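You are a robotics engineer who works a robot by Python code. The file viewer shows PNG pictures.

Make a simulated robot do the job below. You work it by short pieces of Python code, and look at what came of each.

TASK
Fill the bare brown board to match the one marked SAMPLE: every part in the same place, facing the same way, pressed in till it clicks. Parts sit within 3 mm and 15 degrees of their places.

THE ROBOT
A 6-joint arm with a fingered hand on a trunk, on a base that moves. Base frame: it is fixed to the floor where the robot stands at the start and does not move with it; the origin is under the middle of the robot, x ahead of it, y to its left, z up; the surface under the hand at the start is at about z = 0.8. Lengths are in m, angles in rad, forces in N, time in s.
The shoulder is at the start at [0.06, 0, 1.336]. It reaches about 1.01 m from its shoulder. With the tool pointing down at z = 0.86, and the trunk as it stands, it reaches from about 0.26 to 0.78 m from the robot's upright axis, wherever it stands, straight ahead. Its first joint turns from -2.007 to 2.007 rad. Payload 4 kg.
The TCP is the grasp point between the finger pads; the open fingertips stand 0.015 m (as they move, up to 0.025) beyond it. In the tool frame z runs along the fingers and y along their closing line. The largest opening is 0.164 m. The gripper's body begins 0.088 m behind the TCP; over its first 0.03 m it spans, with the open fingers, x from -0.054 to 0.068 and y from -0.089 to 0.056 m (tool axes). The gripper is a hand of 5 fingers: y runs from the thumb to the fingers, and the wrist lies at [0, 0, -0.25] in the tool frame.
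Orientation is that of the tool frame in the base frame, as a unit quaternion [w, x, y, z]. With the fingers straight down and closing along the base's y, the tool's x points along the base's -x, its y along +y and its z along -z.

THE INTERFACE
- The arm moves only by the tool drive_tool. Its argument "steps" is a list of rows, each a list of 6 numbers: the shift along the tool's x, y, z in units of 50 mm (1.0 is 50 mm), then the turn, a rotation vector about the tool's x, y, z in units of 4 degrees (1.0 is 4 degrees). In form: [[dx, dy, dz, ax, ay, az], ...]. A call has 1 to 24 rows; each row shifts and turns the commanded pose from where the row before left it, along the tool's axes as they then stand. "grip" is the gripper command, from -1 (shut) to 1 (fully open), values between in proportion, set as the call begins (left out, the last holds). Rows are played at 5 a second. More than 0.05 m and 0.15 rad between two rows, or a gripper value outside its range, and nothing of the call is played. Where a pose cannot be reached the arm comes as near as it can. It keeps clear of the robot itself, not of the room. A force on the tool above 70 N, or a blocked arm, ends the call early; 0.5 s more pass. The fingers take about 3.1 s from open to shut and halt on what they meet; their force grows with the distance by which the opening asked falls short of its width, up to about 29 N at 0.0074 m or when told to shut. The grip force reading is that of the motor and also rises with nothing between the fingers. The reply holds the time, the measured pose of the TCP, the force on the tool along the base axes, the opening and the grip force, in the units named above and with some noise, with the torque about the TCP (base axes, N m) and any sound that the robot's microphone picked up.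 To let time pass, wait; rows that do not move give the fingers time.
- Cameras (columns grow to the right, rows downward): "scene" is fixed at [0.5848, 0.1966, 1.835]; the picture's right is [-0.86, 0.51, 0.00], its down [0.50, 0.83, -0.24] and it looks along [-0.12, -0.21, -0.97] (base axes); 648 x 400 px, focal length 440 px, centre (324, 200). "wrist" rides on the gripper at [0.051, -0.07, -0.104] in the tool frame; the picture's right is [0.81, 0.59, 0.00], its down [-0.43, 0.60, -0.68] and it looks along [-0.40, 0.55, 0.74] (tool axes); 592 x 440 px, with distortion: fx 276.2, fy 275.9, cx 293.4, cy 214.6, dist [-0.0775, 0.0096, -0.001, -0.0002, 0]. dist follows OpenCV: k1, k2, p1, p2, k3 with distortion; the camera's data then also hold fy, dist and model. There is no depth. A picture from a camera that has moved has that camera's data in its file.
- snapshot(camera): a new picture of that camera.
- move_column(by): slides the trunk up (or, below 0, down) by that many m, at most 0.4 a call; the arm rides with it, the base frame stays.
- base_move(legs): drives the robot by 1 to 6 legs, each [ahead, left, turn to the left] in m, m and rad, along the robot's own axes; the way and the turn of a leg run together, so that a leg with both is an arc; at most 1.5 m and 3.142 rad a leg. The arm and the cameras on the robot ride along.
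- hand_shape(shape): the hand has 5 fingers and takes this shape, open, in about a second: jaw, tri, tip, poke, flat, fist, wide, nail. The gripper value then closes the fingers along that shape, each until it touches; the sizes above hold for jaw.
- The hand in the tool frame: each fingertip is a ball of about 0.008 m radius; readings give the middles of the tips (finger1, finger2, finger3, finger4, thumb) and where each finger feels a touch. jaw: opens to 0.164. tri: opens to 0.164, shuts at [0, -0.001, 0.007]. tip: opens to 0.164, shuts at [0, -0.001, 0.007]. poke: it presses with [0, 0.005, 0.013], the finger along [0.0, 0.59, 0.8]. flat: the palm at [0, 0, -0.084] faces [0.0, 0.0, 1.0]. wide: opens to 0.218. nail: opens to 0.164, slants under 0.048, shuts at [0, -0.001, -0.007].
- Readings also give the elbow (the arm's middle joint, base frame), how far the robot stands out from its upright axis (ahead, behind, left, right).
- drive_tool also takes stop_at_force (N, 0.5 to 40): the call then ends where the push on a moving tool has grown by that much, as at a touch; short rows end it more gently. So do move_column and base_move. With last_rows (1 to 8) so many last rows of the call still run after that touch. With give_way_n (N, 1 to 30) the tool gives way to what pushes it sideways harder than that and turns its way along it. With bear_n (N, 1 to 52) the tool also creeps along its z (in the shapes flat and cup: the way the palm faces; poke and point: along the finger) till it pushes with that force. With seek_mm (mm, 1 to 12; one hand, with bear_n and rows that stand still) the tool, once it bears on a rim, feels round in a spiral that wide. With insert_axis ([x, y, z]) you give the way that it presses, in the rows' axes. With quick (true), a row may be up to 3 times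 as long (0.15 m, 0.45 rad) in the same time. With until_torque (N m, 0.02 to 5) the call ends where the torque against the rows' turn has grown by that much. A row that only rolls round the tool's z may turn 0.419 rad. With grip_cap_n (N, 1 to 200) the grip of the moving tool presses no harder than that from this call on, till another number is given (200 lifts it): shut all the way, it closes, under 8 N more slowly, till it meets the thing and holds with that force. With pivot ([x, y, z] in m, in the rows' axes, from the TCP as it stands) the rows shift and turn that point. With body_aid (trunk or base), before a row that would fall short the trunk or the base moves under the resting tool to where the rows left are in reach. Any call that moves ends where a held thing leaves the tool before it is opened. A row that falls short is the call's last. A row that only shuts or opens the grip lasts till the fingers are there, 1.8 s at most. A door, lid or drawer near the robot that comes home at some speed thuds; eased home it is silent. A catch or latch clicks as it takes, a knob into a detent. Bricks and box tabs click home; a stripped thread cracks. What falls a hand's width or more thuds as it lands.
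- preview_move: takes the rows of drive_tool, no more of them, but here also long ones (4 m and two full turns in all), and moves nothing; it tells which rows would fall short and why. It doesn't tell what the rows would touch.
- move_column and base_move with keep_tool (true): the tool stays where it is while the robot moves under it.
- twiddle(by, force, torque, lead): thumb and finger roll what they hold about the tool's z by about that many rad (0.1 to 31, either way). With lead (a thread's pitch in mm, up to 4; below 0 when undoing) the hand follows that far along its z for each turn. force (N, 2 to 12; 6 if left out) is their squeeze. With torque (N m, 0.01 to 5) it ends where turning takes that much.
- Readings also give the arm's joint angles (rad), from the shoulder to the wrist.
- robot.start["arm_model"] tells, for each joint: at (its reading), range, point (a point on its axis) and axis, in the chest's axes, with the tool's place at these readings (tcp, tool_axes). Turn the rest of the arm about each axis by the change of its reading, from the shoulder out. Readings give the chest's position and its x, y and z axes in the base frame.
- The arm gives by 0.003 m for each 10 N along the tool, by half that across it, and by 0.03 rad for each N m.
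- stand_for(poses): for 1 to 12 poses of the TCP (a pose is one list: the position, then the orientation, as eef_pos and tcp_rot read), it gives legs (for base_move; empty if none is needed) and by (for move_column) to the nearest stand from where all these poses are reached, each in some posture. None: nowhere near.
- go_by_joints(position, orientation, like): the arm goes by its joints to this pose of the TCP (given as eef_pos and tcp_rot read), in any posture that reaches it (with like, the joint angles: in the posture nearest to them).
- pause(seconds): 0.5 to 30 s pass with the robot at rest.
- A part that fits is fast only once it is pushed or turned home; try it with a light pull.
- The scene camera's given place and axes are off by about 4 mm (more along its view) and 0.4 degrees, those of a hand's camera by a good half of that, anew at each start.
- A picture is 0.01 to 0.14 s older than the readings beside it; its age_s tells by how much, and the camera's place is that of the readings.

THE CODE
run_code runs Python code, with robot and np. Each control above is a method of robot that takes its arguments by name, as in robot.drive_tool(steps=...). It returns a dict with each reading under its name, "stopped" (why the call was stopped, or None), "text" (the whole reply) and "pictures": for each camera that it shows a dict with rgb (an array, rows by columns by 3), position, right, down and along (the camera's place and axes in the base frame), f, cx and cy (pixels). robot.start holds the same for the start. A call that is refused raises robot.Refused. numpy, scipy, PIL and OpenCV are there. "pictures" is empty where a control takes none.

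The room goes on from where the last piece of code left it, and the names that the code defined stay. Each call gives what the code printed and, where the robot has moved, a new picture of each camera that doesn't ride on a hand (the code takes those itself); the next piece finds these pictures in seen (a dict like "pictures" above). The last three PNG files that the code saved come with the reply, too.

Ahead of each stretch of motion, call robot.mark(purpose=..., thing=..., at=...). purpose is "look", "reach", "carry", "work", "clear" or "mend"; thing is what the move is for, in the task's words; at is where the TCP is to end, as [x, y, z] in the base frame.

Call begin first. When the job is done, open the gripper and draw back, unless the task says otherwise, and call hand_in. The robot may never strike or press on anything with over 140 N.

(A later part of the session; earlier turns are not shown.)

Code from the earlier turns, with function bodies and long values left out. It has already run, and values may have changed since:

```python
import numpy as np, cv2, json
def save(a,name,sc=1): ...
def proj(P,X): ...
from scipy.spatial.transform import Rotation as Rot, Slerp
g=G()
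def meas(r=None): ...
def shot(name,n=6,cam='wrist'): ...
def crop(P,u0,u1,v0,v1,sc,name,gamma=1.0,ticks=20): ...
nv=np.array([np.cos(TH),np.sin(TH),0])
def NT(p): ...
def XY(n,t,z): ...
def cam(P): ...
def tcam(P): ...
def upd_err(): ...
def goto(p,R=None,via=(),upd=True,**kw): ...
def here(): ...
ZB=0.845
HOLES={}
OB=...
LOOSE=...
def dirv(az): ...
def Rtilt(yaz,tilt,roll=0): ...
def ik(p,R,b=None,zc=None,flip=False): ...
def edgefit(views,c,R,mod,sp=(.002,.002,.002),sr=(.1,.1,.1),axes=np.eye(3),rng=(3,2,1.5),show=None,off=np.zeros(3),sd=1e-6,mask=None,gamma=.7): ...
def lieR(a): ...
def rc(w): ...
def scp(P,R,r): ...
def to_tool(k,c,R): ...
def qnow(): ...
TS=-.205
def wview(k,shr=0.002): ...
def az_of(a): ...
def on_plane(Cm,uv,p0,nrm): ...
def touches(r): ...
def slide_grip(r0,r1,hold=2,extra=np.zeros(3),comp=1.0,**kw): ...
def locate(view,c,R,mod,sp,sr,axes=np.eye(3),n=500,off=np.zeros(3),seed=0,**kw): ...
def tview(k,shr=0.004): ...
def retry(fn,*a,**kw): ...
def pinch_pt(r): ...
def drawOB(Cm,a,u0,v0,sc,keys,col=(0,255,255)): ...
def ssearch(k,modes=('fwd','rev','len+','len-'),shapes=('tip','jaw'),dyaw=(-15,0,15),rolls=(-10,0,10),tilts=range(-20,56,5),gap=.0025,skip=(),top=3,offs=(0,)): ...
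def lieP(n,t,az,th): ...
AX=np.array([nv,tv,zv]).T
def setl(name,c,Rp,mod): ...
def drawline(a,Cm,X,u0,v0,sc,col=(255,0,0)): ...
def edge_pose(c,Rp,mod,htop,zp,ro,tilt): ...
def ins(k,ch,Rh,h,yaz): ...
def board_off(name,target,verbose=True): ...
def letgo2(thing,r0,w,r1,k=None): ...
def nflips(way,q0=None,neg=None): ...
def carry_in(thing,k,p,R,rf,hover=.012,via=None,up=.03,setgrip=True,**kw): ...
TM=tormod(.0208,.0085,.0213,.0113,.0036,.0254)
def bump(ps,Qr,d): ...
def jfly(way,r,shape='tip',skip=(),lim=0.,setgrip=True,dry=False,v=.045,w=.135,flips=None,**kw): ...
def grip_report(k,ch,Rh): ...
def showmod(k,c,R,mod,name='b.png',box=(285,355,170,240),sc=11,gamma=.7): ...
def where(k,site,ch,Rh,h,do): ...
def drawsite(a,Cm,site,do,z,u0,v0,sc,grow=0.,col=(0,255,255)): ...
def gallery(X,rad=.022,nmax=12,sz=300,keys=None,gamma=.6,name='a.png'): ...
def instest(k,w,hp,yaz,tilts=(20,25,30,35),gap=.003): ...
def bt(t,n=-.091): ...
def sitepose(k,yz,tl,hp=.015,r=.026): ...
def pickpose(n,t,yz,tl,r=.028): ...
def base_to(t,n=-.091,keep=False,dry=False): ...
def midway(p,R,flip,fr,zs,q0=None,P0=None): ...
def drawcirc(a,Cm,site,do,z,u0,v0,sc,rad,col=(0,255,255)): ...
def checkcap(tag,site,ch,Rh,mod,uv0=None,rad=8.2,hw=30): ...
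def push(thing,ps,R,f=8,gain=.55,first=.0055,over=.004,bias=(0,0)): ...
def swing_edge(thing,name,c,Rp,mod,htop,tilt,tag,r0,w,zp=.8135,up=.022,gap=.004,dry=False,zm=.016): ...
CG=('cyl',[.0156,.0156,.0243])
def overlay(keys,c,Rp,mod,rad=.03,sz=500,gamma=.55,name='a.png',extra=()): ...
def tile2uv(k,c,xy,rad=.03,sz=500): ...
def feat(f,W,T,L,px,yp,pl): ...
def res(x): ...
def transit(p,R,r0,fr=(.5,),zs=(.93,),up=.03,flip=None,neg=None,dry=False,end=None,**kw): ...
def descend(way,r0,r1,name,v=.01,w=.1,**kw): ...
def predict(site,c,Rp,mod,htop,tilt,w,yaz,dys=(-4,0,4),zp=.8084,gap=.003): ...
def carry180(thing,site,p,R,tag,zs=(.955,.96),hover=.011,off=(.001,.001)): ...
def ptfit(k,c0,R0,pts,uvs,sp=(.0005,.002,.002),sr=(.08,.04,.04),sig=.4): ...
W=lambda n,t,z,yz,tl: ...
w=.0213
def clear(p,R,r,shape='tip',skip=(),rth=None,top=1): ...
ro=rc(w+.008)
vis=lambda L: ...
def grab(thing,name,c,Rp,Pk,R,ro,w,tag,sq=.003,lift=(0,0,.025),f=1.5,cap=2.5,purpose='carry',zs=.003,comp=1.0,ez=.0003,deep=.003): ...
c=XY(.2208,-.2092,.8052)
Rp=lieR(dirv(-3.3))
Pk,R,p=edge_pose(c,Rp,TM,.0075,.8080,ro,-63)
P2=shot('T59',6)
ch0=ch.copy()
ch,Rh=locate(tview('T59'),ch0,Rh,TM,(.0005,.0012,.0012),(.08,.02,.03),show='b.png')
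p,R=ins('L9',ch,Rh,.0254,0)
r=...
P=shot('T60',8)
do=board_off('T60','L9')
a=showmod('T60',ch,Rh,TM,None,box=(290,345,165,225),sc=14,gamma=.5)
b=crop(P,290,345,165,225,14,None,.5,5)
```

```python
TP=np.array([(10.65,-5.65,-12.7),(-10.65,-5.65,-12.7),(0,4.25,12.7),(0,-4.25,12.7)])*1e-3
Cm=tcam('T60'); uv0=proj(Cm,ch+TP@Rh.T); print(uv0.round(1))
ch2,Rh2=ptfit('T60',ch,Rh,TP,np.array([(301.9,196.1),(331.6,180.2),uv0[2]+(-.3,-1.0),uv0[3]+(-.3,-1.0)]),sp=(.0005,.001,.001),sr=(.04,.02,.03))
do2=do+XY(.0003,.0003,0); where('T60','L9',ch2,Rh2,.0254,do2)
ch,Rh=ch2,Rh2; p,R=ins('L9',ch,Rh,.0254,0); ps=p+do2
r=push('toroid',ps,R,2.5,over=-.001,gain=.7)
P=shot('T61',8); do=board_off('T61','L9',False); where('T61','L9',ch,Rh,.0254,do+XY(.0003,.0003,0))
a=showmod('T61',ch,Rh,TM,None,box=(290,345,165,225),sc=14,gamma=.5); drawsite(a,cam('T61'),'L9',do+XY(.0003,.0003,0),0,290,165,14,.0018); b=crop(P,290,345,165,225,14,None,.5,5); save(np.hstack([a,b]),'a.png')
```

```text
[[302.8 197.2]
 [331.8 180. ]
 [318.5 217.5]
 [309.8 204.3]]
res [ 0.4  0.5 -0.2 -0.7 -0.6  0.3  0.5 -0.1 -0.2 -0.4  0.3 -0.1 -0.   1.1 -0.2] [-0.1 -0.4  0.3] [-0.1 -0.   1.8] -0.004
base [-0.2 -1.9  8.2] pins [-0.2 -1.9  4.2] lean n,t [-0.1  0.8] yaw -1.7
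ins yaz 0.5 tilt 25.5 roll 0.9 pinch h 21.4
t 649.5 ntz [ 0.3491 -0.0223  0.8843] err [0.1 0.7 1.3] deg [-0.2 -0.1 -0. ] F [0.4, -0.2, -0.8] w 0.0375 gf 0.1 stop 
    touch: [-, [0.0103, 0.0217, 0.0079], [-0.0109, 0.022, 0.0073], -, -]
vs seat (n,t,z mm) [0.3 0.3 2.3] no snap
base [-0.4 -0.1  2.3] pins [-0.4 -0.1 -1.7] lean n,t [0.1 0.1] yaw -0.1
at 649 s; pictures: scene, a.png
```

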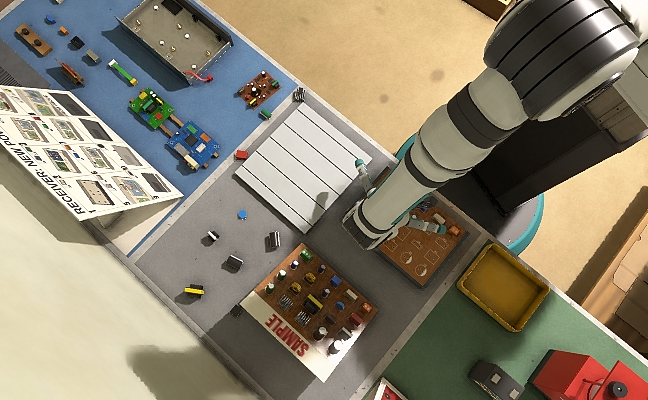

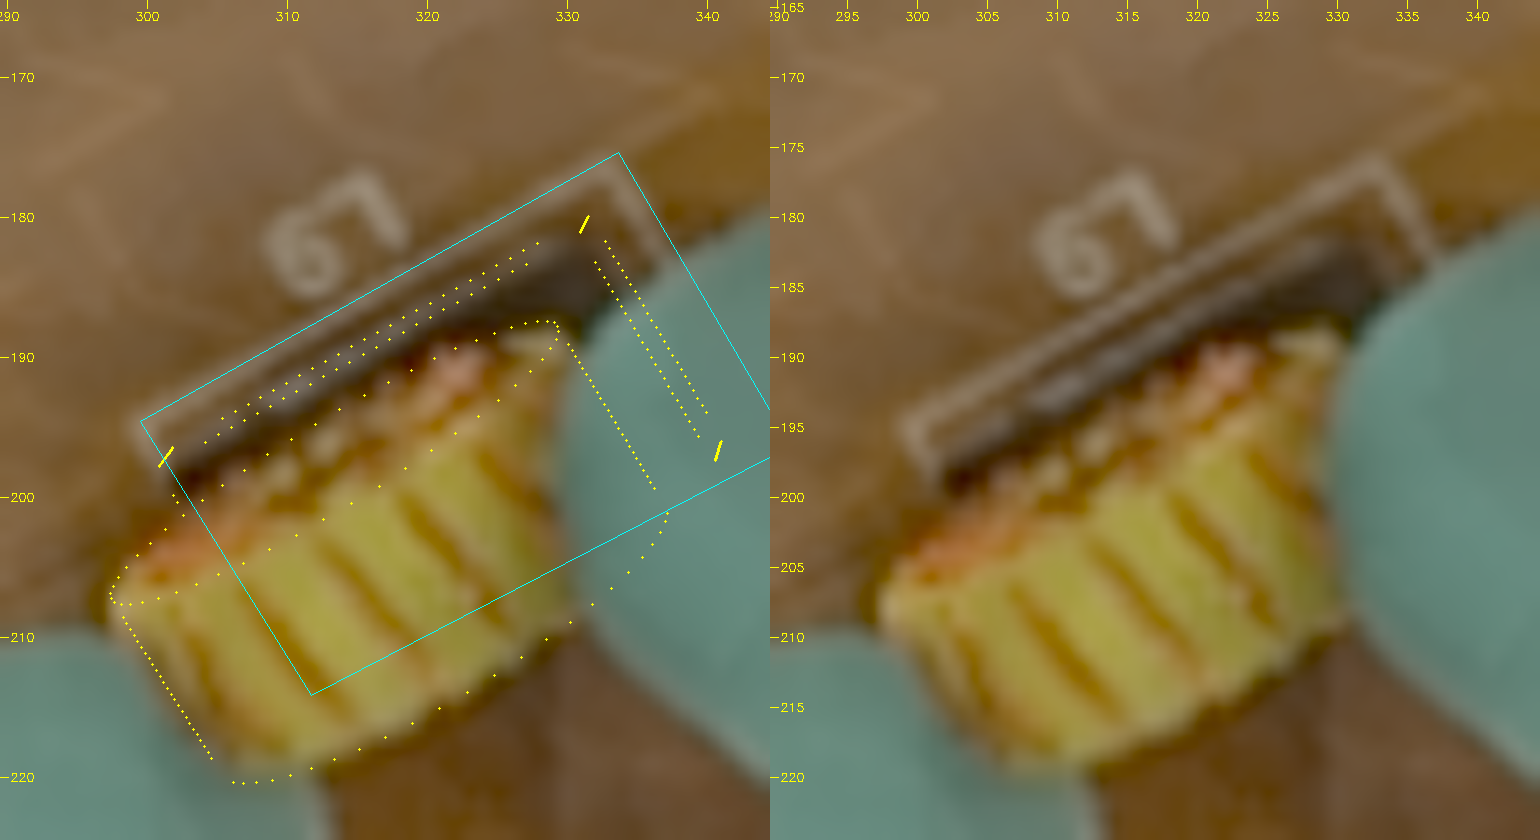

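```python
upd_err(); tgt=here()+XY(.0002,0,0)
r=goto(tgt-[0,0,.008],R,v=.0015,w=.03,stop_at_force=9,upd=False); g.R=R
print('vs seat',(NT(meas()[0]-ps)*1e3).round(1),'SNAP' if 'snap' in r['text'] else 'no snap')
P=shot('T62',6); save(crop(P,280,355,165,235,11,None,.5,5),'a.png')
```

```text
t 651.5 ntz [ 0.3504 -0.0227  0.8793] err [ 1.4  0.  -5. ] deg [-0.1 -0.1  0. ] F [0.2, -0.2, 5.2] w 0.0366 gf 0.1 stop stopped in row 7: the force on the tool changed by as much a
    touch: [-, [0.0107, 0.0207, 0.0077], [-0.0109, 0.0212, 0.0064], -, -]
    heard: snap
vs seat [ 1.6 -0.1 -2.7] SNAP
at 652 s; pictures: scene, a.png
```

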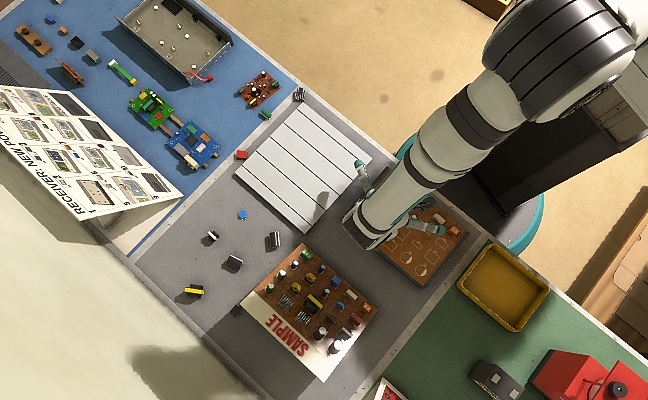

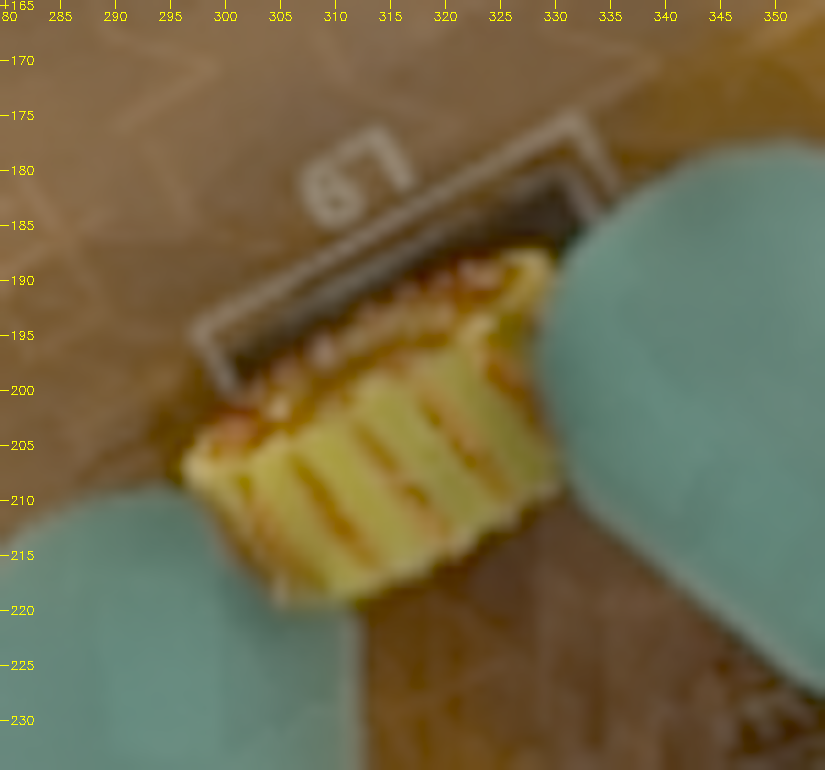

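```python
ro=rc(w+.006)
r=letgo2('toroid',g.rf,w,ro,'L9')
P2=shot('T63',4); save(crop(P2,250,420,150,290,6,None,.7,10),'a.png')
gallery(XY(.342,-.415,.808),rad=.028,name='b.png',nmax=8)
instest('C10',.0156,.017,0,tilts=(20,25,30,35))
```

```text
t 652.6 ntz [ 0.3452 -0.0221  0.8827] err [-2.2  0.   0.6] deg [-0.2 -0.1 -0.1] F [0.2, -1.0, 2.4] w 0.0446 gf 0.1 stop 
    mean force: [-0.52, -1.35, 2.89]
    touch: [-, [0.0097, 0.0265, 0.0081], [-0.0111, 0.0269, 0.0082], -, -]
t 653.9 ntz [ 0.3428 -0.0228  0.8832] err [-1.5 -0.5 -0.9] deg [-0.1  0.   0. ] F [-0.1, -0.6, 0.5] w 0.0507 gf 0.1 stop 
    mean force: [0.25, -0.7, 0.73]
t 654.9 ntz [ 0.3412 -0.023   0.8837] err [-2.2 -1.  -0.8] deg [-0.1  0.   0. ] F [-0.2, 0.1, -0.8] w 0.0578 gf 0.1 stop 
    mean force: [0.0, 0.27, 0.16]
x [21.7 21.9] want 21.7 free no pop
C10 0 20 [[(1.7, 'bL9', 'f2'), (1.8, 'bC15', 'th')], [(-1.4, 'bL9', 'f2'), (4.1, 'bQ4', 'f2')]] [np.float64(0.8), np.float64(-0.06)] [[0.07, 1.26, 0.0, 1.61, -0.22, 0.61, -0.18], [0.07, 1.26, 0.0, 1.61, 2.92, -0.61, 2.97]]
C10 0 25 [[(1.0, 'bQ4', 'f2'), (2.0, 'bL9', 'f2')], [(-0.9, 'bL9', 'f2'), (2.3, 'bQ4', 'f2')]] [np.float64(0.67), np.float64(-0.06)] [[0.05, 1.3, 0.0, 1.52, -0.22, 0.75, -0.17], [0.05, 1.3, 0.0, 1.52, 2.92, -0.75, 2.97]]
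C10 0 30 [[(-1.7, 'bQ4', 'f2'), (2.2, 'bL9', 'f2')], [(-0.4, 'bL9', 'f2'), (-0.2, 'bQ4', 'f2')]] [np.float64(0.53), np.float64(-0.05)] [[0.04, 1.35, 0.0, 1.42, -0.22, 0.88, -0.16], [0.04, 1.35, 0.0, 1.42, 2.92, -0.88, 2.98]]
C10 0 35 [[(-3.7, 'bQ4', 'f2'), (2.4, 'bL9', 'f2')], [(-3.1, 'bQ4', 'f2'), (-0.0, 'bL9', 'f2')]] [np.float64(0.4), np.float64(-0.05)] [[0.03, 1.4, 0.0, 1.32, -0.23, 1.01, -0.16], [0.03, 1.4, 0.0, 1.32, 2.92, -1.01, 2.98]]
at 655 s; pictures: scene, a.png, b.png
```

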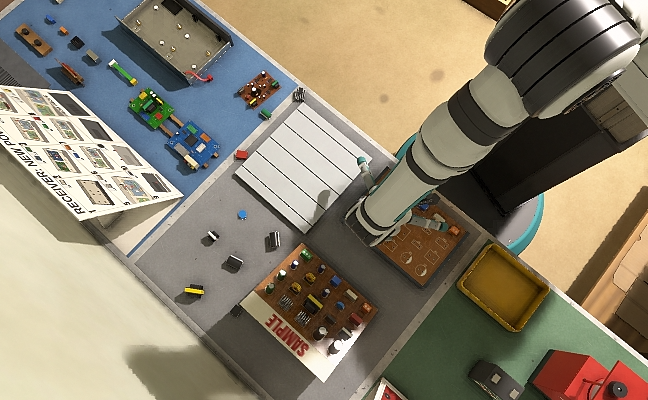

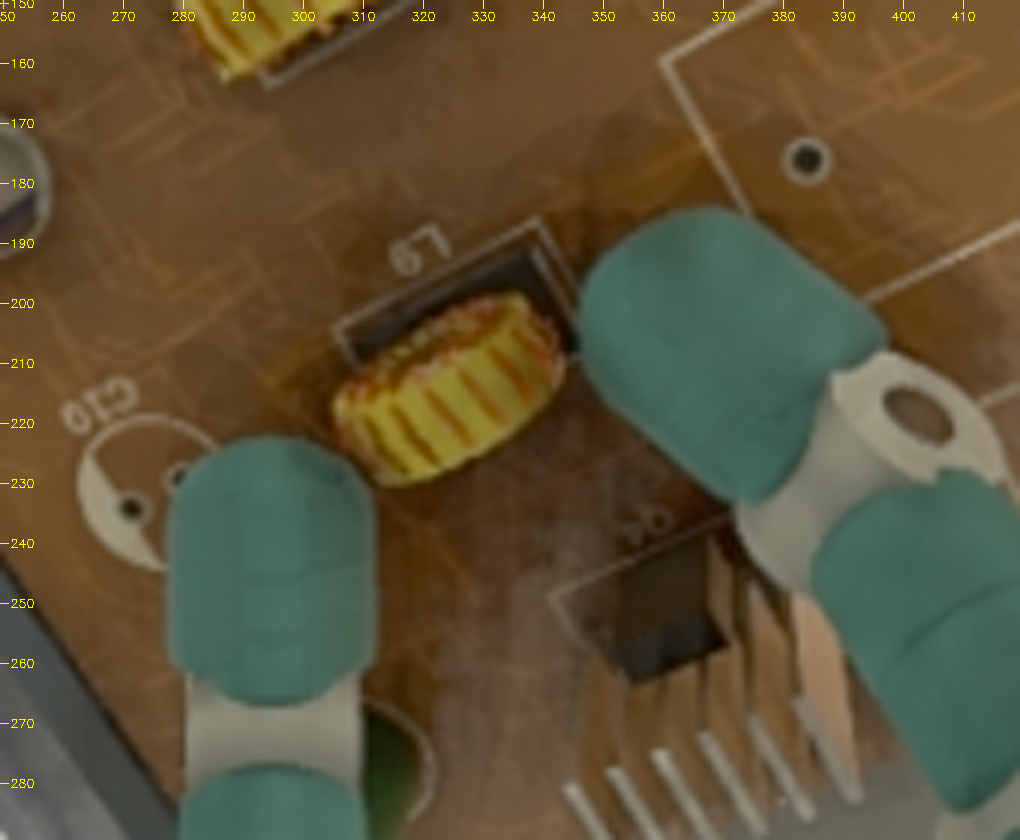

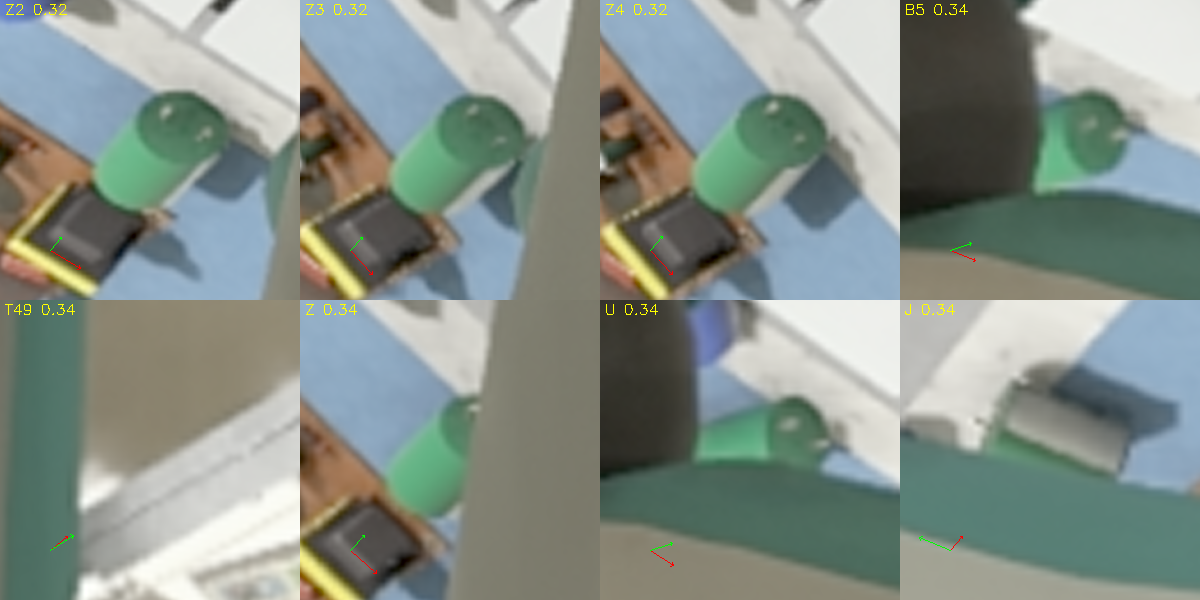

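```python
def scan(k,w,hp,yazs,tilts=(15,20,25,30,35,40),gap=.002,dy=.002):
    for yz in yazs:
        o=[]
        for tl in tilts:
            R=Rtilt(yz,tl); P_=XY(HOLES[k][0],HOLES[k][1],ZB+hp)+dirv(yz)*dy
            o.append(min(clear(scp(P_,R,r_),R,r_) for r_ in(rc(w)-.002,rc(w+2*gap))))
        print(yz,' '.join('%5.1f %s/%s'%(x[0],x[1][1:],x[2]) for x in o))
scan('C10',.0156,.017,range(-120,31,15))
c,Rp=lieP(.342,-.415,90,.0156)
c,Rp=edgefit([wview(k) for k in('Z2','Z4','J','B11')],c,Rp,CG,sp=(.003,.003,.001),sr=(.005,.005,.08),axes=AX,rng=(3,2,1.5)); print(NT(c),az_of(-Rp[:,2]))
overlay(['Z2','J','B11'],c,Rp,CG,rad=.025)
```

```text
-120  -3.8 Q4/th  -1.1 Q4/th  -0.6 C15/f3  -1.2 C15/f3  -1.9 C15/f3  -3.2 C15/f3
-105  -3.8 L9/th  -1.4 L9/th   1.3 C15/f3   1.1 C15/f3   1.1 C15/f3   1.2 C15/f3
-90  -6.7 L9/th  -3.0 L9/th   0.6 L9/th   4.1 L9/th   4.3 C5/f2   4.3 C5/f2
-75  -4.1 L9/th  -1.7 C5/f2  -1.6 C5/f2  -1.5 C5/f2  -1.4 C5/f2  -1.3 C5/f2
-60  -2.3 C5/f2  -2.7 C5/f2  -3.6 C5/f2  -5.0 C5/f2  -6.4 C5/f2  -7.2 C5/f2
-45  -3.8 L14/th  -3.9 C5/f2  -5.6 C5/f2  -5.8 C5/f2  -5.9 C5/f2  -6.6 C5/f2
-30  -1.0 C5/f2  -2.5 C5/f2  -3.1 C5/f2  -4.4 C5/f2  -6.9 C5/f2  -9.5 C5/f2
-15  -1.2 C15/th   2.5 C15/th   1.0 C5/f2  -0.3 C5/f2  -0.6 C5/f2  -0.8 C5/f2
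0  -1.3 C15/th   0.9 L9/f2   0.2 Q4/f2  -2.5 Q4/f2  -4.6 Q4/f2  -6.7 Q4/f2
15  -4.6 L9/f2  -4.8 L9/f2  -4.9 L9/f2  -5.0 L9/f2  -5.7 Q4/f2  -9.0 Q4/f2
30  -4.4 L9/f2  -4.7 L9/f2  -4.9 L9/f2  -5.9 L9/f2  -7.3 L9/f2  -8.4 L9/f2
fit d [ 1.8 -0.2 -0.6] rot [-0.1  0.  -1. ] sd [0.1 0.2 0.1] [0.3 0.3 0.4] n 164 rms 0.57 dims [15.6 15.6 24.3]
[ 0.3438 -0.4152  0.8072] 89.02744989551272
at 655 s; pictures: a.png
```

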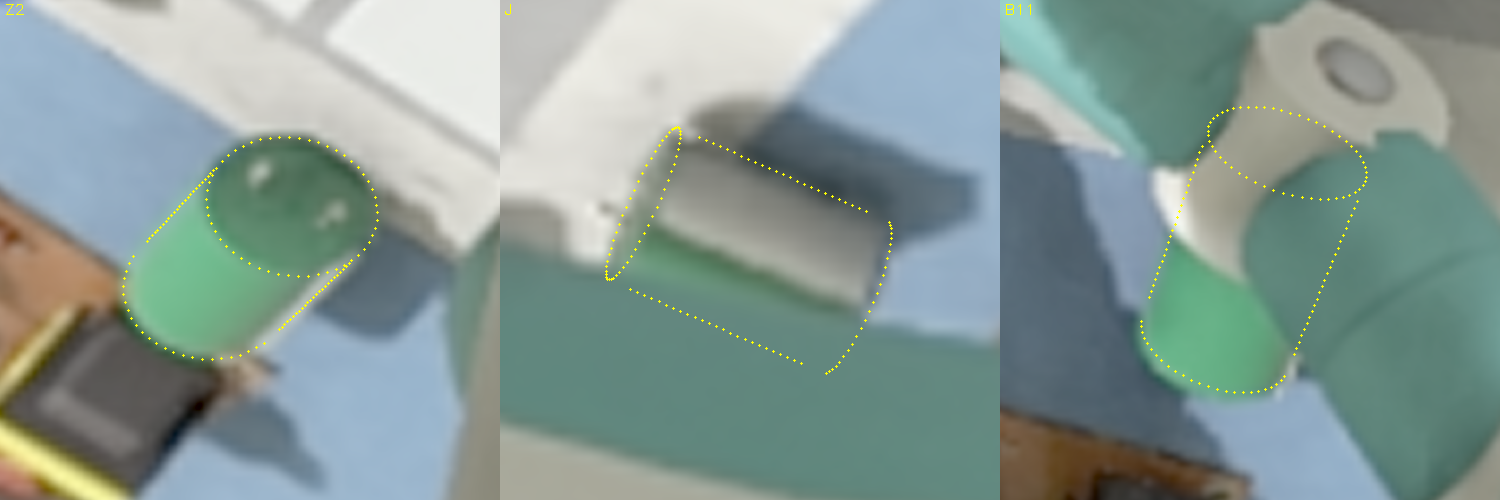

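```python
scan('C10',.0156,.0185,range(-20,6,4),tilts=(16,19,22,25,28))
uvs=[tile2uv('Z2',c,xy,rad=.025) for xy in((260,172),(334,212))]; X=[NT(on_plane(cam('Z2'),u,c-Rp[:,2]*.0145,Rp[:,2])) for u in uvs]; print(X,np.degrees(np.arctan2(X[1][2]-X[0][2],X[1][0]-X[0][0])))
setl('grR',c,Rp,CG); LOOSE['grR']=('C10',.3438,-.4152,89)
ssearch('grR',modes=('fwd',),shapes=('tip',),top=8,rolls=(-8,0,8),dyaw=(0,),gap=.004)
for k in('pcb1','pcb1p','pcb1c','pcb2','pcb2c'): print(k,NT(OB[k][0]),OB[k][2])
```

```text
-20   1.9 C15/th   1.9 C5/f2   1.2 C5/f2  -0.0 C5/f2  -1.5 C5/f2
-16   1.1 C15/th   3.3 C15/th   2.7 C5/f2   1.4 C5/f2   0.2 C5/f2
-12   0.9 C15/th   3.0 L9/f2   2.4 Q4/f2   1.8 Q4/f2   1.4 Q4/f2
-8   0.9 C15/th   2.7 L9/f2   2.0 Q4/f2   1.0 Q4/f2   0.3 Q4/f2
-4   0.9 C15/th   1.9 L9/f2   2.0 L9/f2   1.8 Q4/f2   0.6 Q4/f2
0   0.4 L9/f2   0.8 L9/f2   1.1 L9/f2   1.3 L9/f2   0.0 Q4/f2
4  -1.6 L9/f2  -1.3 L9/f2  -1.0 L9/f2  -0.7 L9/f2  -0.5 L9/f2
[array([ 0.3395, -0.4007,  0.8073]), array([ 0.3472, -0.4008,  0.8068])] -4.078184318350585
grR fwd tip [(0, 0, 35, 0, (2.8, 'table', 'f2')), (0, 0, 40, 0, (2.8, 'table', 'f2')), (0, 0, 30, 0, (2.4, 'pcb1p', 'th')), (0, -8, 30, 0, (2.8, 'table', 'f2')), (0, -8, 35, 0, (2.8, 'table', 'f2')), (0, -8, 40, 0, (2.8, 'table', 'f2')), (0, 8, 30, 0, (2.8, 'table', 'f3')), (0, 8, 35, 0, (2.8, 'table', 'f3'))]
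pcb1 [ 0.308 -0.491  0.798] [0.05  0.049 0.008]
pcb1p [ 0.308 -0.491  0.806] [0.048 0.039 0.016]
pcb1c [ 0.315  -0.4775  0.815 ] [0.015  0.0125 0.025 ]
pcb2 [ 0.5345 -0.5045  0.801 ] [0.0525 0.0755 0.011 ]
pcb2c [ 0.5695 -0.5095  0.8115] [0.0175 0.0705 0.0215]
at 655 s; pictures: none, as the robot has not moved
```

```python
w=.0156; ro0=ro; ro=rc(w+.008); c=XY(.3438,-.4152,.8078); Rp=lieR(dirv(89)); setl('grR',c,Rp,CG)
rollax=lambda R_,az,deg:Rot.from_rotvec(dirv(az)*np.radians(deg)).as_matrix()@R_
R=rollax(Rtilt(89,34),89,7); Pk=np.r_[c[:2],.8102]; p=scp(Pk,R,ro); print(clear(p,R,ro,skip=('lgrR',),top=3),ik(p,R).round(2))
robot.mark(purpose='reach',thing='green capacitor',at=list(p))
r=transit(p+XY(0,.015,.06),R,ro0,fr=(.45,),zs=(.935,),up=.035,flip=False); print(r['joint angles'])
if not r['stopped']:
    r=descend([(p+[0,0,.018],R)],ro0,ro,'grR',v=.012)
    P=shot('G20',6); c,Rp=locate(wview('G20'),c,Rp,CG,(.002,.002,.001),(.005,.005,.03),axes=AX,show='b.png'); print(NT(c),az_of(-Rp[:,2]),NT(pinch_pt(ro)),r['fingertips'][1:3])
    a=crop(P,210,430,110,290,5,None,.7,10); drawOB(cam('G20'),a,210,110,5,['plate','pcb1p','pcb1c']); save(a,'a.png')
```

```text
[(0.8, 'table', 'f3'), (6.8, 'plate', 'f3'), (7.5, 'pcb1c', 'th')] [ 0.48  1.6   0.    1.04 -1.32  0.51 -1.19]
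[ 0.21  1.11  0.    1.66 -0.71  0.63 -0.58]
clearance 5.7 ('bL9', 'f3') 0 / 14
t 658.8 ntz [ 0.3459 -0.419   0.8904] err [-0.1 -0.1 -0.7] deg [ 0.1 -0.  -0.1] F [0.1, 0.0, 0.2] w 0.0578 gf 0.1 stop 
[0.461, 1.389, 0.0, 1.295, -1.391, 0.503, -1.086]
clearance 17.9 ('pcb1c', 'th') 5 / 6
t 660.5 ntz [ 0.3462 -0.434   0.8493] err [ 0.2 -0.   0.2] deg [ 0.1 -0.  -0.1] F [0.4, -0.5, -1.1] w 0.0498 gf 0.0 stop 
coarse [-0.9 -2.7  0.1] [ 0.2 -0.2 -0. ] 23.6
fit d [-0.5  0.1  2. ] rot [ 0.  -0.   0.3] sd [0.3 0.2 1.1] [0.3 0.3 0.8] n 37 rms 0.38 dims [15.6 15.6 24.3]
[ 0.3424 -0.4178  0.8099] 89.27078574247189 [ 0.344  -0.4153  0.8284] [[0.0204, 0.0268, 0.0077], [-0.0198, 0.0263, 0.0068]]
at 660 s; pictures: scene, b.png, a.png
```

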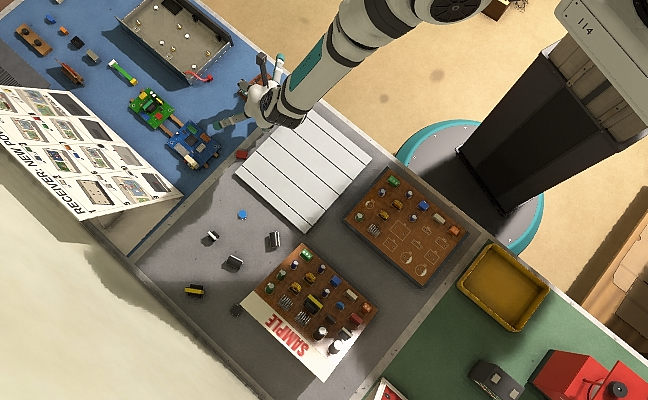

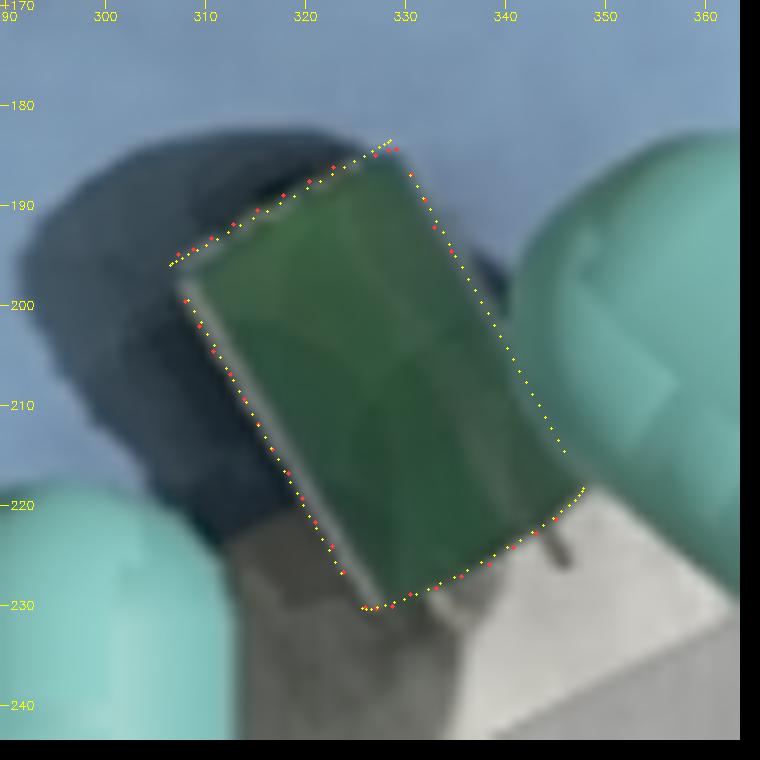

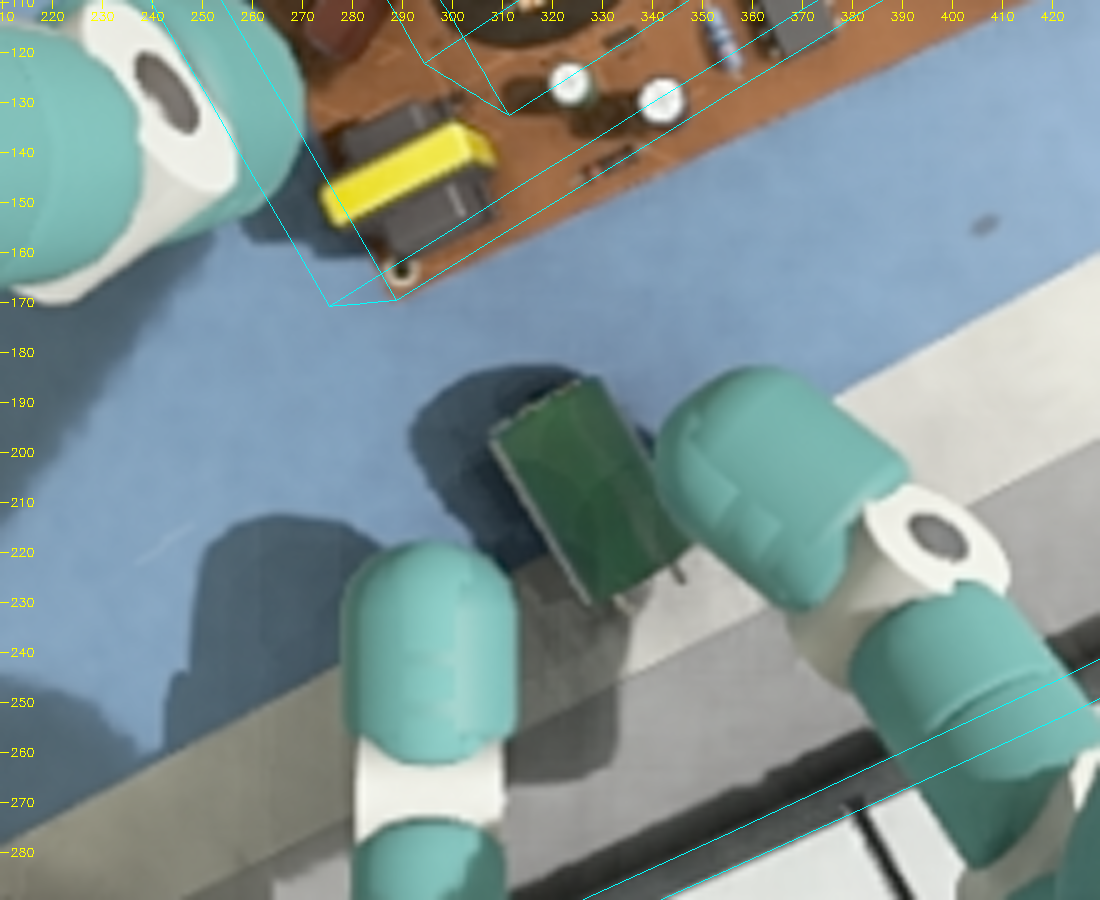

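```python
import inspect, time
print(NT(here()), g.R.round(3), g.last['opening'] if 'opening' in g.last else g.last.keys())
print(NT(pinch_pt(ro)), ro, w, NT(Pk), NT(c), Rp.round(3), OB['lgrR'])
P=shot('G0',6); a=crop(P,250,410,150,290,6,None,.7,10); drawOB(cam('G0'),a,250,150,6,['lgrR']); save(a,'a.png')
save(P['avg'].clip(0,255).astype(np.uint8),'b.png')
```

```text
[ 0.3462 -0.434   0.8493] [[-0.95  -0.305  0.065]
 [-0.287  0.774 -0.565]
 [ 0.122 -0.555 -0.823]] dict_keys(['stopped', 'text', 't', 'eef_pos', 'tcp_rot', 'wrist_force', 'moment', 'width', 'grasp_force', 'shape', 'fingertips', 'joint angles', 'elbow', "joints allow a turn about the tool's z of", 'trunk travel left (down, up)', 'robot x, y, heading', 'stands out', 'chest position', 'chest axes', 'pictures'])
[ 0.344  -0.4153  0.8284] 0.0336734693877551 0.0156 [ 0.3438 -0.4152  0.8102] [ 0.3424 -0.4178  0.8099] [[ 0.956 -0.002  0.294]
 [ 0.294 -0.005 -0.956]
 [ 0.003  1.    -0.004]] (array([ 0.4543, -0.2902,  0.8078]), array([[ 0.9573,  0.    ,  0.289 ],
       [ 0.289 ,  0.    , -0.9573],
       [-0.    ,  1.    , -0.    ]]), array([0.0078, 0.0078, 0.0121]))
at 660 s; pictures: a.png, b.png
```

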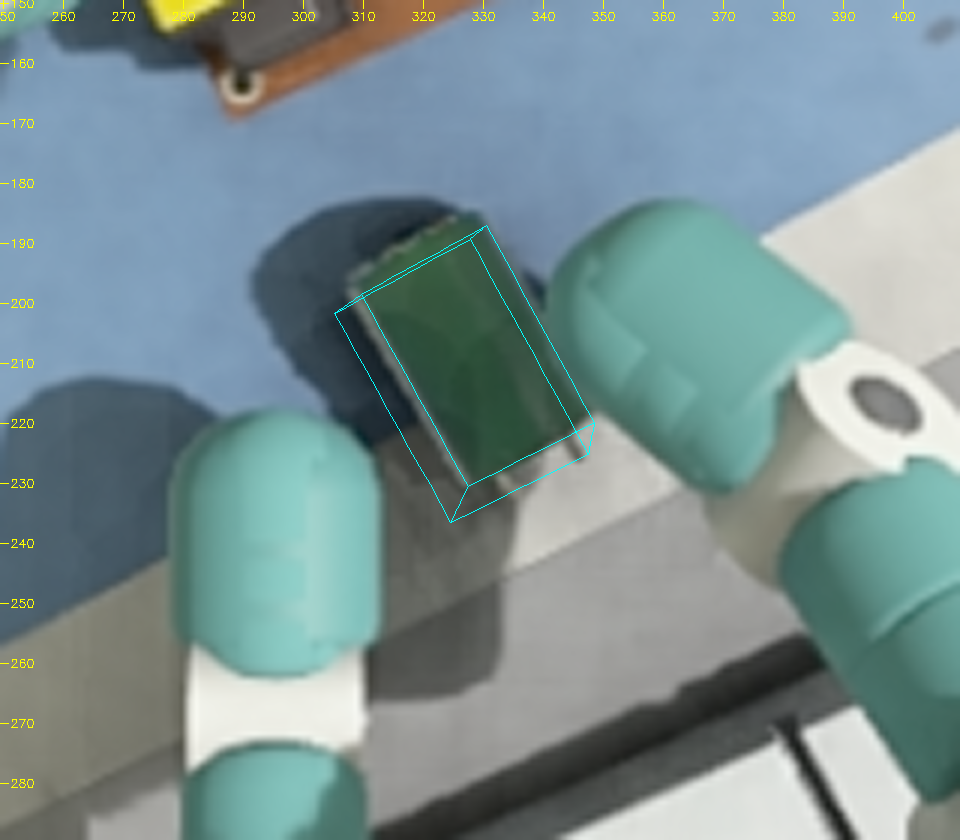

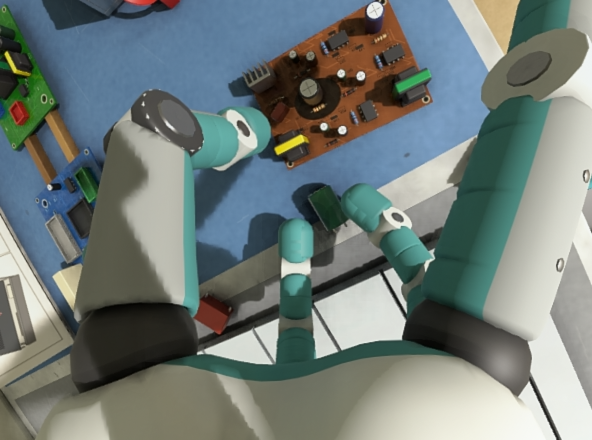

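```python
c,Rp=locate(wview('G0'),XY(.3432,-.4175,.8082),lieR(dirv(89.3)),CG,(.0015,.0015,.0003),(.003,.003,.04),axes=AX,show='b.png'); print(NT(c),az_of(-Rp[:,2]))
print(R.round(3), clear(scp(np.r_[c[:2],.8102],R,ro),R,ro,skip=('lgrR',),top=3), clear(scp(np.r_[c[:2],.8102],R,rc(w)-.004),R,rc(w)-.004,skip=('lgrR',),top=3))
```

```text
coarse [-0.3 -0.6  0.2] [0.  0.1 0.6] 24.1
fit d [-0.2  0.4  0.2] rot [ 0.  -0.  -0.8] sd [0.1 0.1 0.4] [0.2 0.2 0.8] n 38 rms 0.45 dims [15.6 15.6 24.3]
[ 0.3427 -0.4177  0.8086] 89.03673522788512
[[-0.95  -0.305  0.065]
 [-0.287  0.774 -0.565]
 [ 0.122 -0.555 -0.823]] [(0.8, 'table', 'f3'), (6.5, 'pcb1c', 'th'), (8.3, 'plate', 'f3')] [(1.2, 'pcb1p', 'th'), (1.5, 'table', 'f3'), (6.2, 'plate', 'f3')]
at 660 s; pictures: b.png
```

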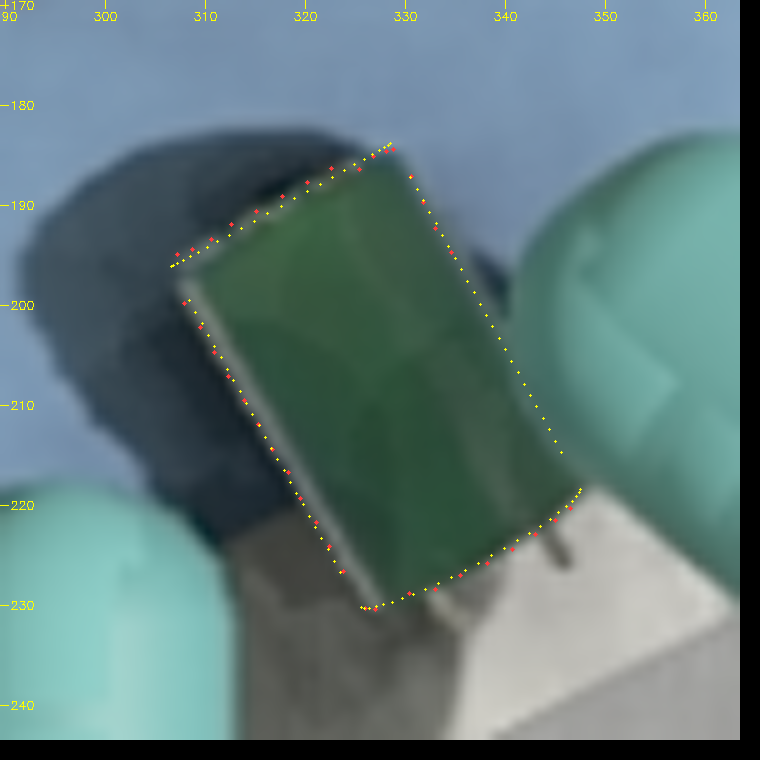

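```python
Pk=XY(.3429,-.4158,.8102)
print(clear(scp(Pk,R,rc(w)-.004),R,rc(w)-.004,skip=('lgrR',),top=3))
robot.mark(purpose='reach',thing='green capacitor for C10',at=list(scp(Pk,R,rc(w))))
ch,Rh=grab('green capacitor for C10','grR',c,Rp,Pk,R,ro,w,'G1',sq=.0038,cap=4,lift=(0,.004,.03))
print(ch,Rh.round(3))
```

```text
[(1.3, 'pcb1p', 'th'), (1.5, 'table', 'f3'), (4.9, 'plate', 'f3')]
t 662.1 ntz [ 0.3455 -0.4338  0.8346] err [0.2 0.8 0.5] deg [ 0.1 -0.  -0.1] F [0.4, -0.1, -0.4] w 0.0498 gf 0.2 stop 
t 663.4 ntz [ 0.3451 -0.4316  0.8315] err [ 0.4 -0.8 -0.1] deg [ 0.1 -0.  -0.1] F [-0.2, -0.5, -0.1] w 0.0411 gf 0.0 stop 
    mean force: [-0.01, -0.09, 0.35]
t 664.9 ntz [ 0.3464 -0.4291  0.8273] err [ 0.5  2.8 -4.2] deg [ 0.1 -0.  -0.1] F [1.1, -0.1, 0.8] w 0.0395 gf 0.1 stop stopped in row 5: the force on the tool changed by as much a
    touch: [-, -, [-0.0162, 0.0285, 0.0112], -, -]
pinch pt [ 0.3444 -0.4142  0.8089] want [ 0.3429 -0.4158  0.8102]
t 666.0 ntz [ 0.3438 -0.4274  0.8252] err [-1.8 -2.2 -0.2] deg [ 0.1 -0.  -0.1] F [0.0, 0.3, 0.1] w 0.0323 gf 4.4 stop 
    mean force: [-0.26, 0.01, -0.09]
    touch: [-, [0.0084, 0.0183, 0.0072], [-0.0079, 0.0172, 0.0069], -, -]
t 668.0 ntz [ 0.3449 -0.4234  0.8549] err [-0.7 -1.9 -0.5] deg [ 0.  -0.  -0.1] F [0.4, -0.4, -0.6] w 0.0297 gf 0.1 stop 
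    touch: [-, [0.0082, 0.0207, 0.0078], [-0.0077, 0.0196, 0.0092], -, -]
[[0.0129, 0.0183, 0.0057], [-0.0139, 0.0192, 0.0072]] [0.0002, -0.0229, 0.0068]
[-0.0008  0.0173  0.0085] [[-0.993  0.119 -0.001]
 [-0.065 -0.553 -0.831]
 [-0.099 -0.825  0.557]]
at 668 s; pictures: scene, a.png
```

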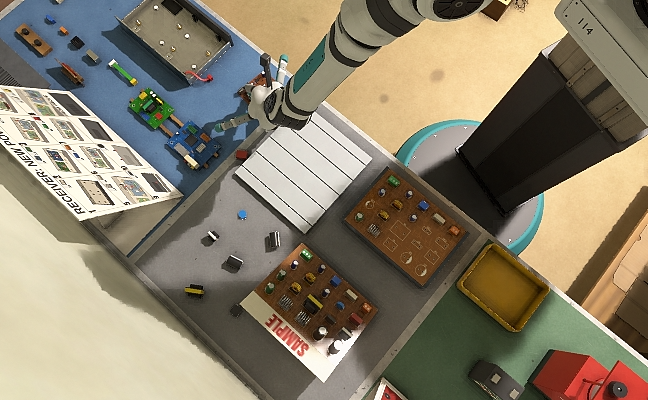

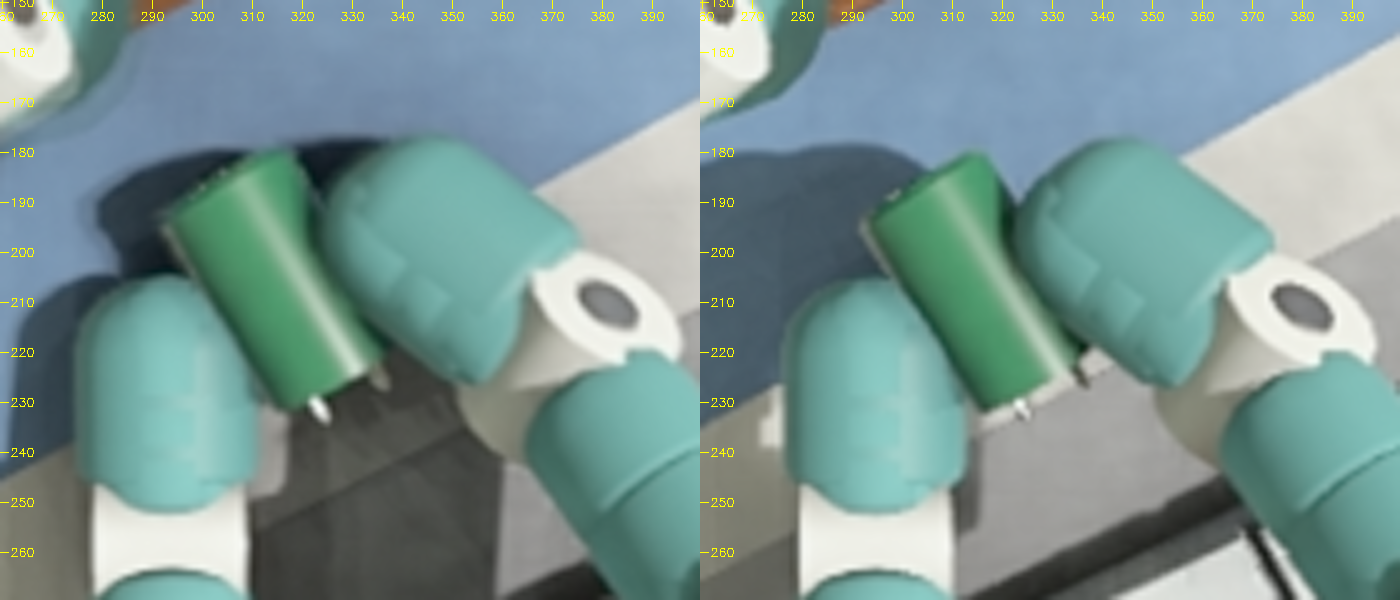

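```python
ch,Rh=locate(tview('G1b'),ch,Rh,CG,(.0005,.0015,.0015),(.06,.005,.02),show='b.png'); grip_report('G1b',ch,Rh)
Cm=tcam('G1b')
a=crop(g.pics['G1b'],305,350,205,245,18,None,.8,5)
for s in(-1,1):
    X=np.array([ch+Rh@[s*.00375,0,-.01215-d] for d in(0,.004)]); drawline(a,Cm,X,305,205,18)
save(a,'a.png')
Rl=rollax(Rtilt(0,34),0,-7); Rw=Rl@Rh; print(NT(Rw.T).round(3) if False else [NT(Rw[:,i]).round(3) for i in range(3)])
cw=XY(.208+.01215,TS,.8078); pl=cw-Rl@ch; print(NT(pl),clear(pl,Rl,g.rl,top=3),clear(pl-Rl[:,1]*.809*(ro-g.rl),Rl,ro,top=3),ik(pl,Rl).round(2),ik(pl,Rl,flip=True).round(2),qnow().round(2))
```

```text
coarse [0.5 1.2 0.4] [ 3.4 -0.  -0.3] 22.8
fit d [0.3 1.  1.2] rot [ 2.5 -0.  -1.7] sd [0.3 0.4 0.6] [0.8 0.3 0.8] n 46 rms 0.59 dims [15.6 15.6 24.3]
balls in part frame (mm) [[-12.4, 5.7, -1.4], [14.1, 1.2, -0.7]]
[array([ 0.042, -0.975,  0.219]), array([0.103, 0.222, 0.97 ]), array([-0.994, -0.018,  0.109])]
[ 0.2097 -0.2026  0.8269] [(0.7, 'plate', 'f2'), (2.1, 'table', 'f2'), (46.2, 'holder', 'f1')] [(1.3, 'table', 'f2'), (2.5, 'plate', 'f2'), (54.3, 'holder', 'f1')] [ 0.35  1.47  0.    1.44 -0.64  0.78 -0.03] [ 0.35  1.47  0.    1.44  2.5  -0.78  3.11] [ 0.47  1.51  0.    1.16 -1.37  0.51 -1.12]
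at 668 s; pictures: b.png, a.png
```

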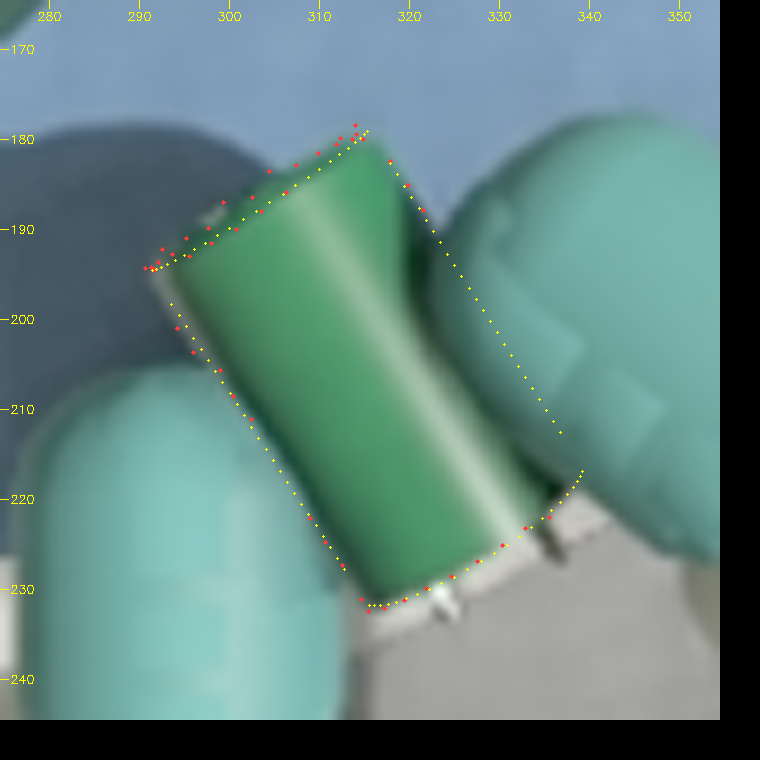

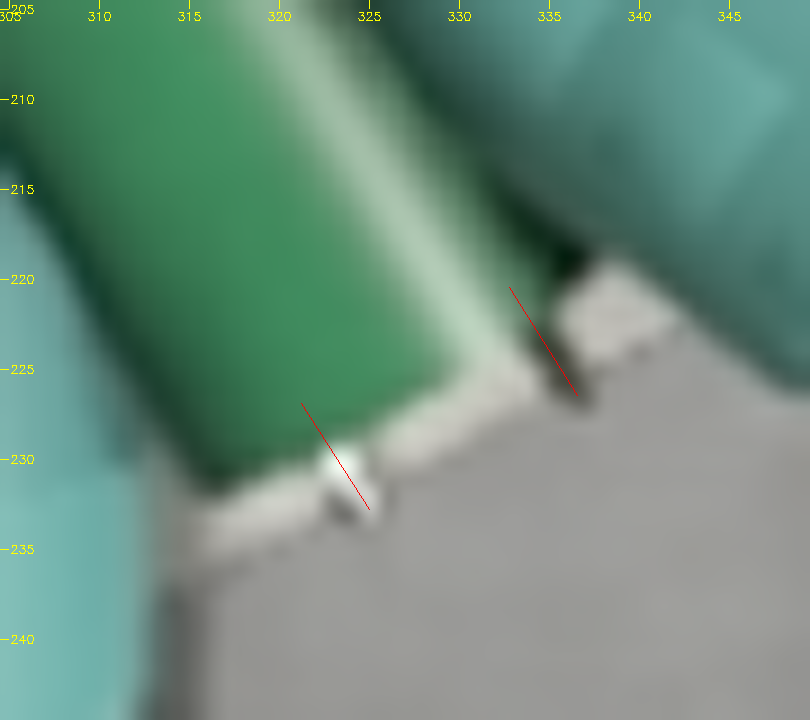

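```python
Rw=rollax(lieR(nv),0,-14); Rl=Rw@Rh.T; print(az_of(Rl[:,1]),np.degrees(np.arcsin(-Rl[2,1])),np.degrees(np.arcsin(Rl[2,0])))
cw=XY(.208+.01215,TS,.8078); pl=cw-Rl@ch; print(NT(pl),clear(pl,Rl,g.rl,top=3),clear(pl-Rl[:,1]*.809*(ro-g.rl),Rl,ro,top=3))
f=np.array(g.last['fingertips'])[1:3]; print([NT(pl+Rl@x).round(4) for x in f])
wm,fm=midway(pl+[0,0,.025],Rl,False,(.5,),(.865,))
way=wm+[(pl+[0,0,.025],Rl),(pl+[0,0,.005],Rl)]
ps=jfly(way,g.rl,setgrip=False,v=.045,w=.145,flips=nflips(way),dry=True)
```

```text
-6.058148772449908 27.330544588933332 -8.116236909190755
[ 0.2077 -0.2021  0.8256] [(1.9, 'table', 'f2'), (4.2, 'plate', 'f2'), (49.2, 'holder', 'f1')] [(1.0, 'table', 'f2'), (5.9, 'plate', 'f2'), (56.2, 'holder', 'f2')]
[array([ 0.2216, -0.1916,  0.8103]), array([ 0.2208, -0.2184,  0.8124])]
[ 0.43  1.31  0.    1.51 -1.04  0.57 -0.53]
clearance 6.9 ('table', 'f2') 13 / 14
every row is in reach
fingertips at the last pose, as now bent (base frame): [[0.202, -0.024, 0.842], [0.269, -0.113, 0.816], [0.276, -0.14, 0.82], [0.262, -0.24, 0.874], [0.236, -0.134, 0.836]] 14
at 668 s; pictures: scene
```

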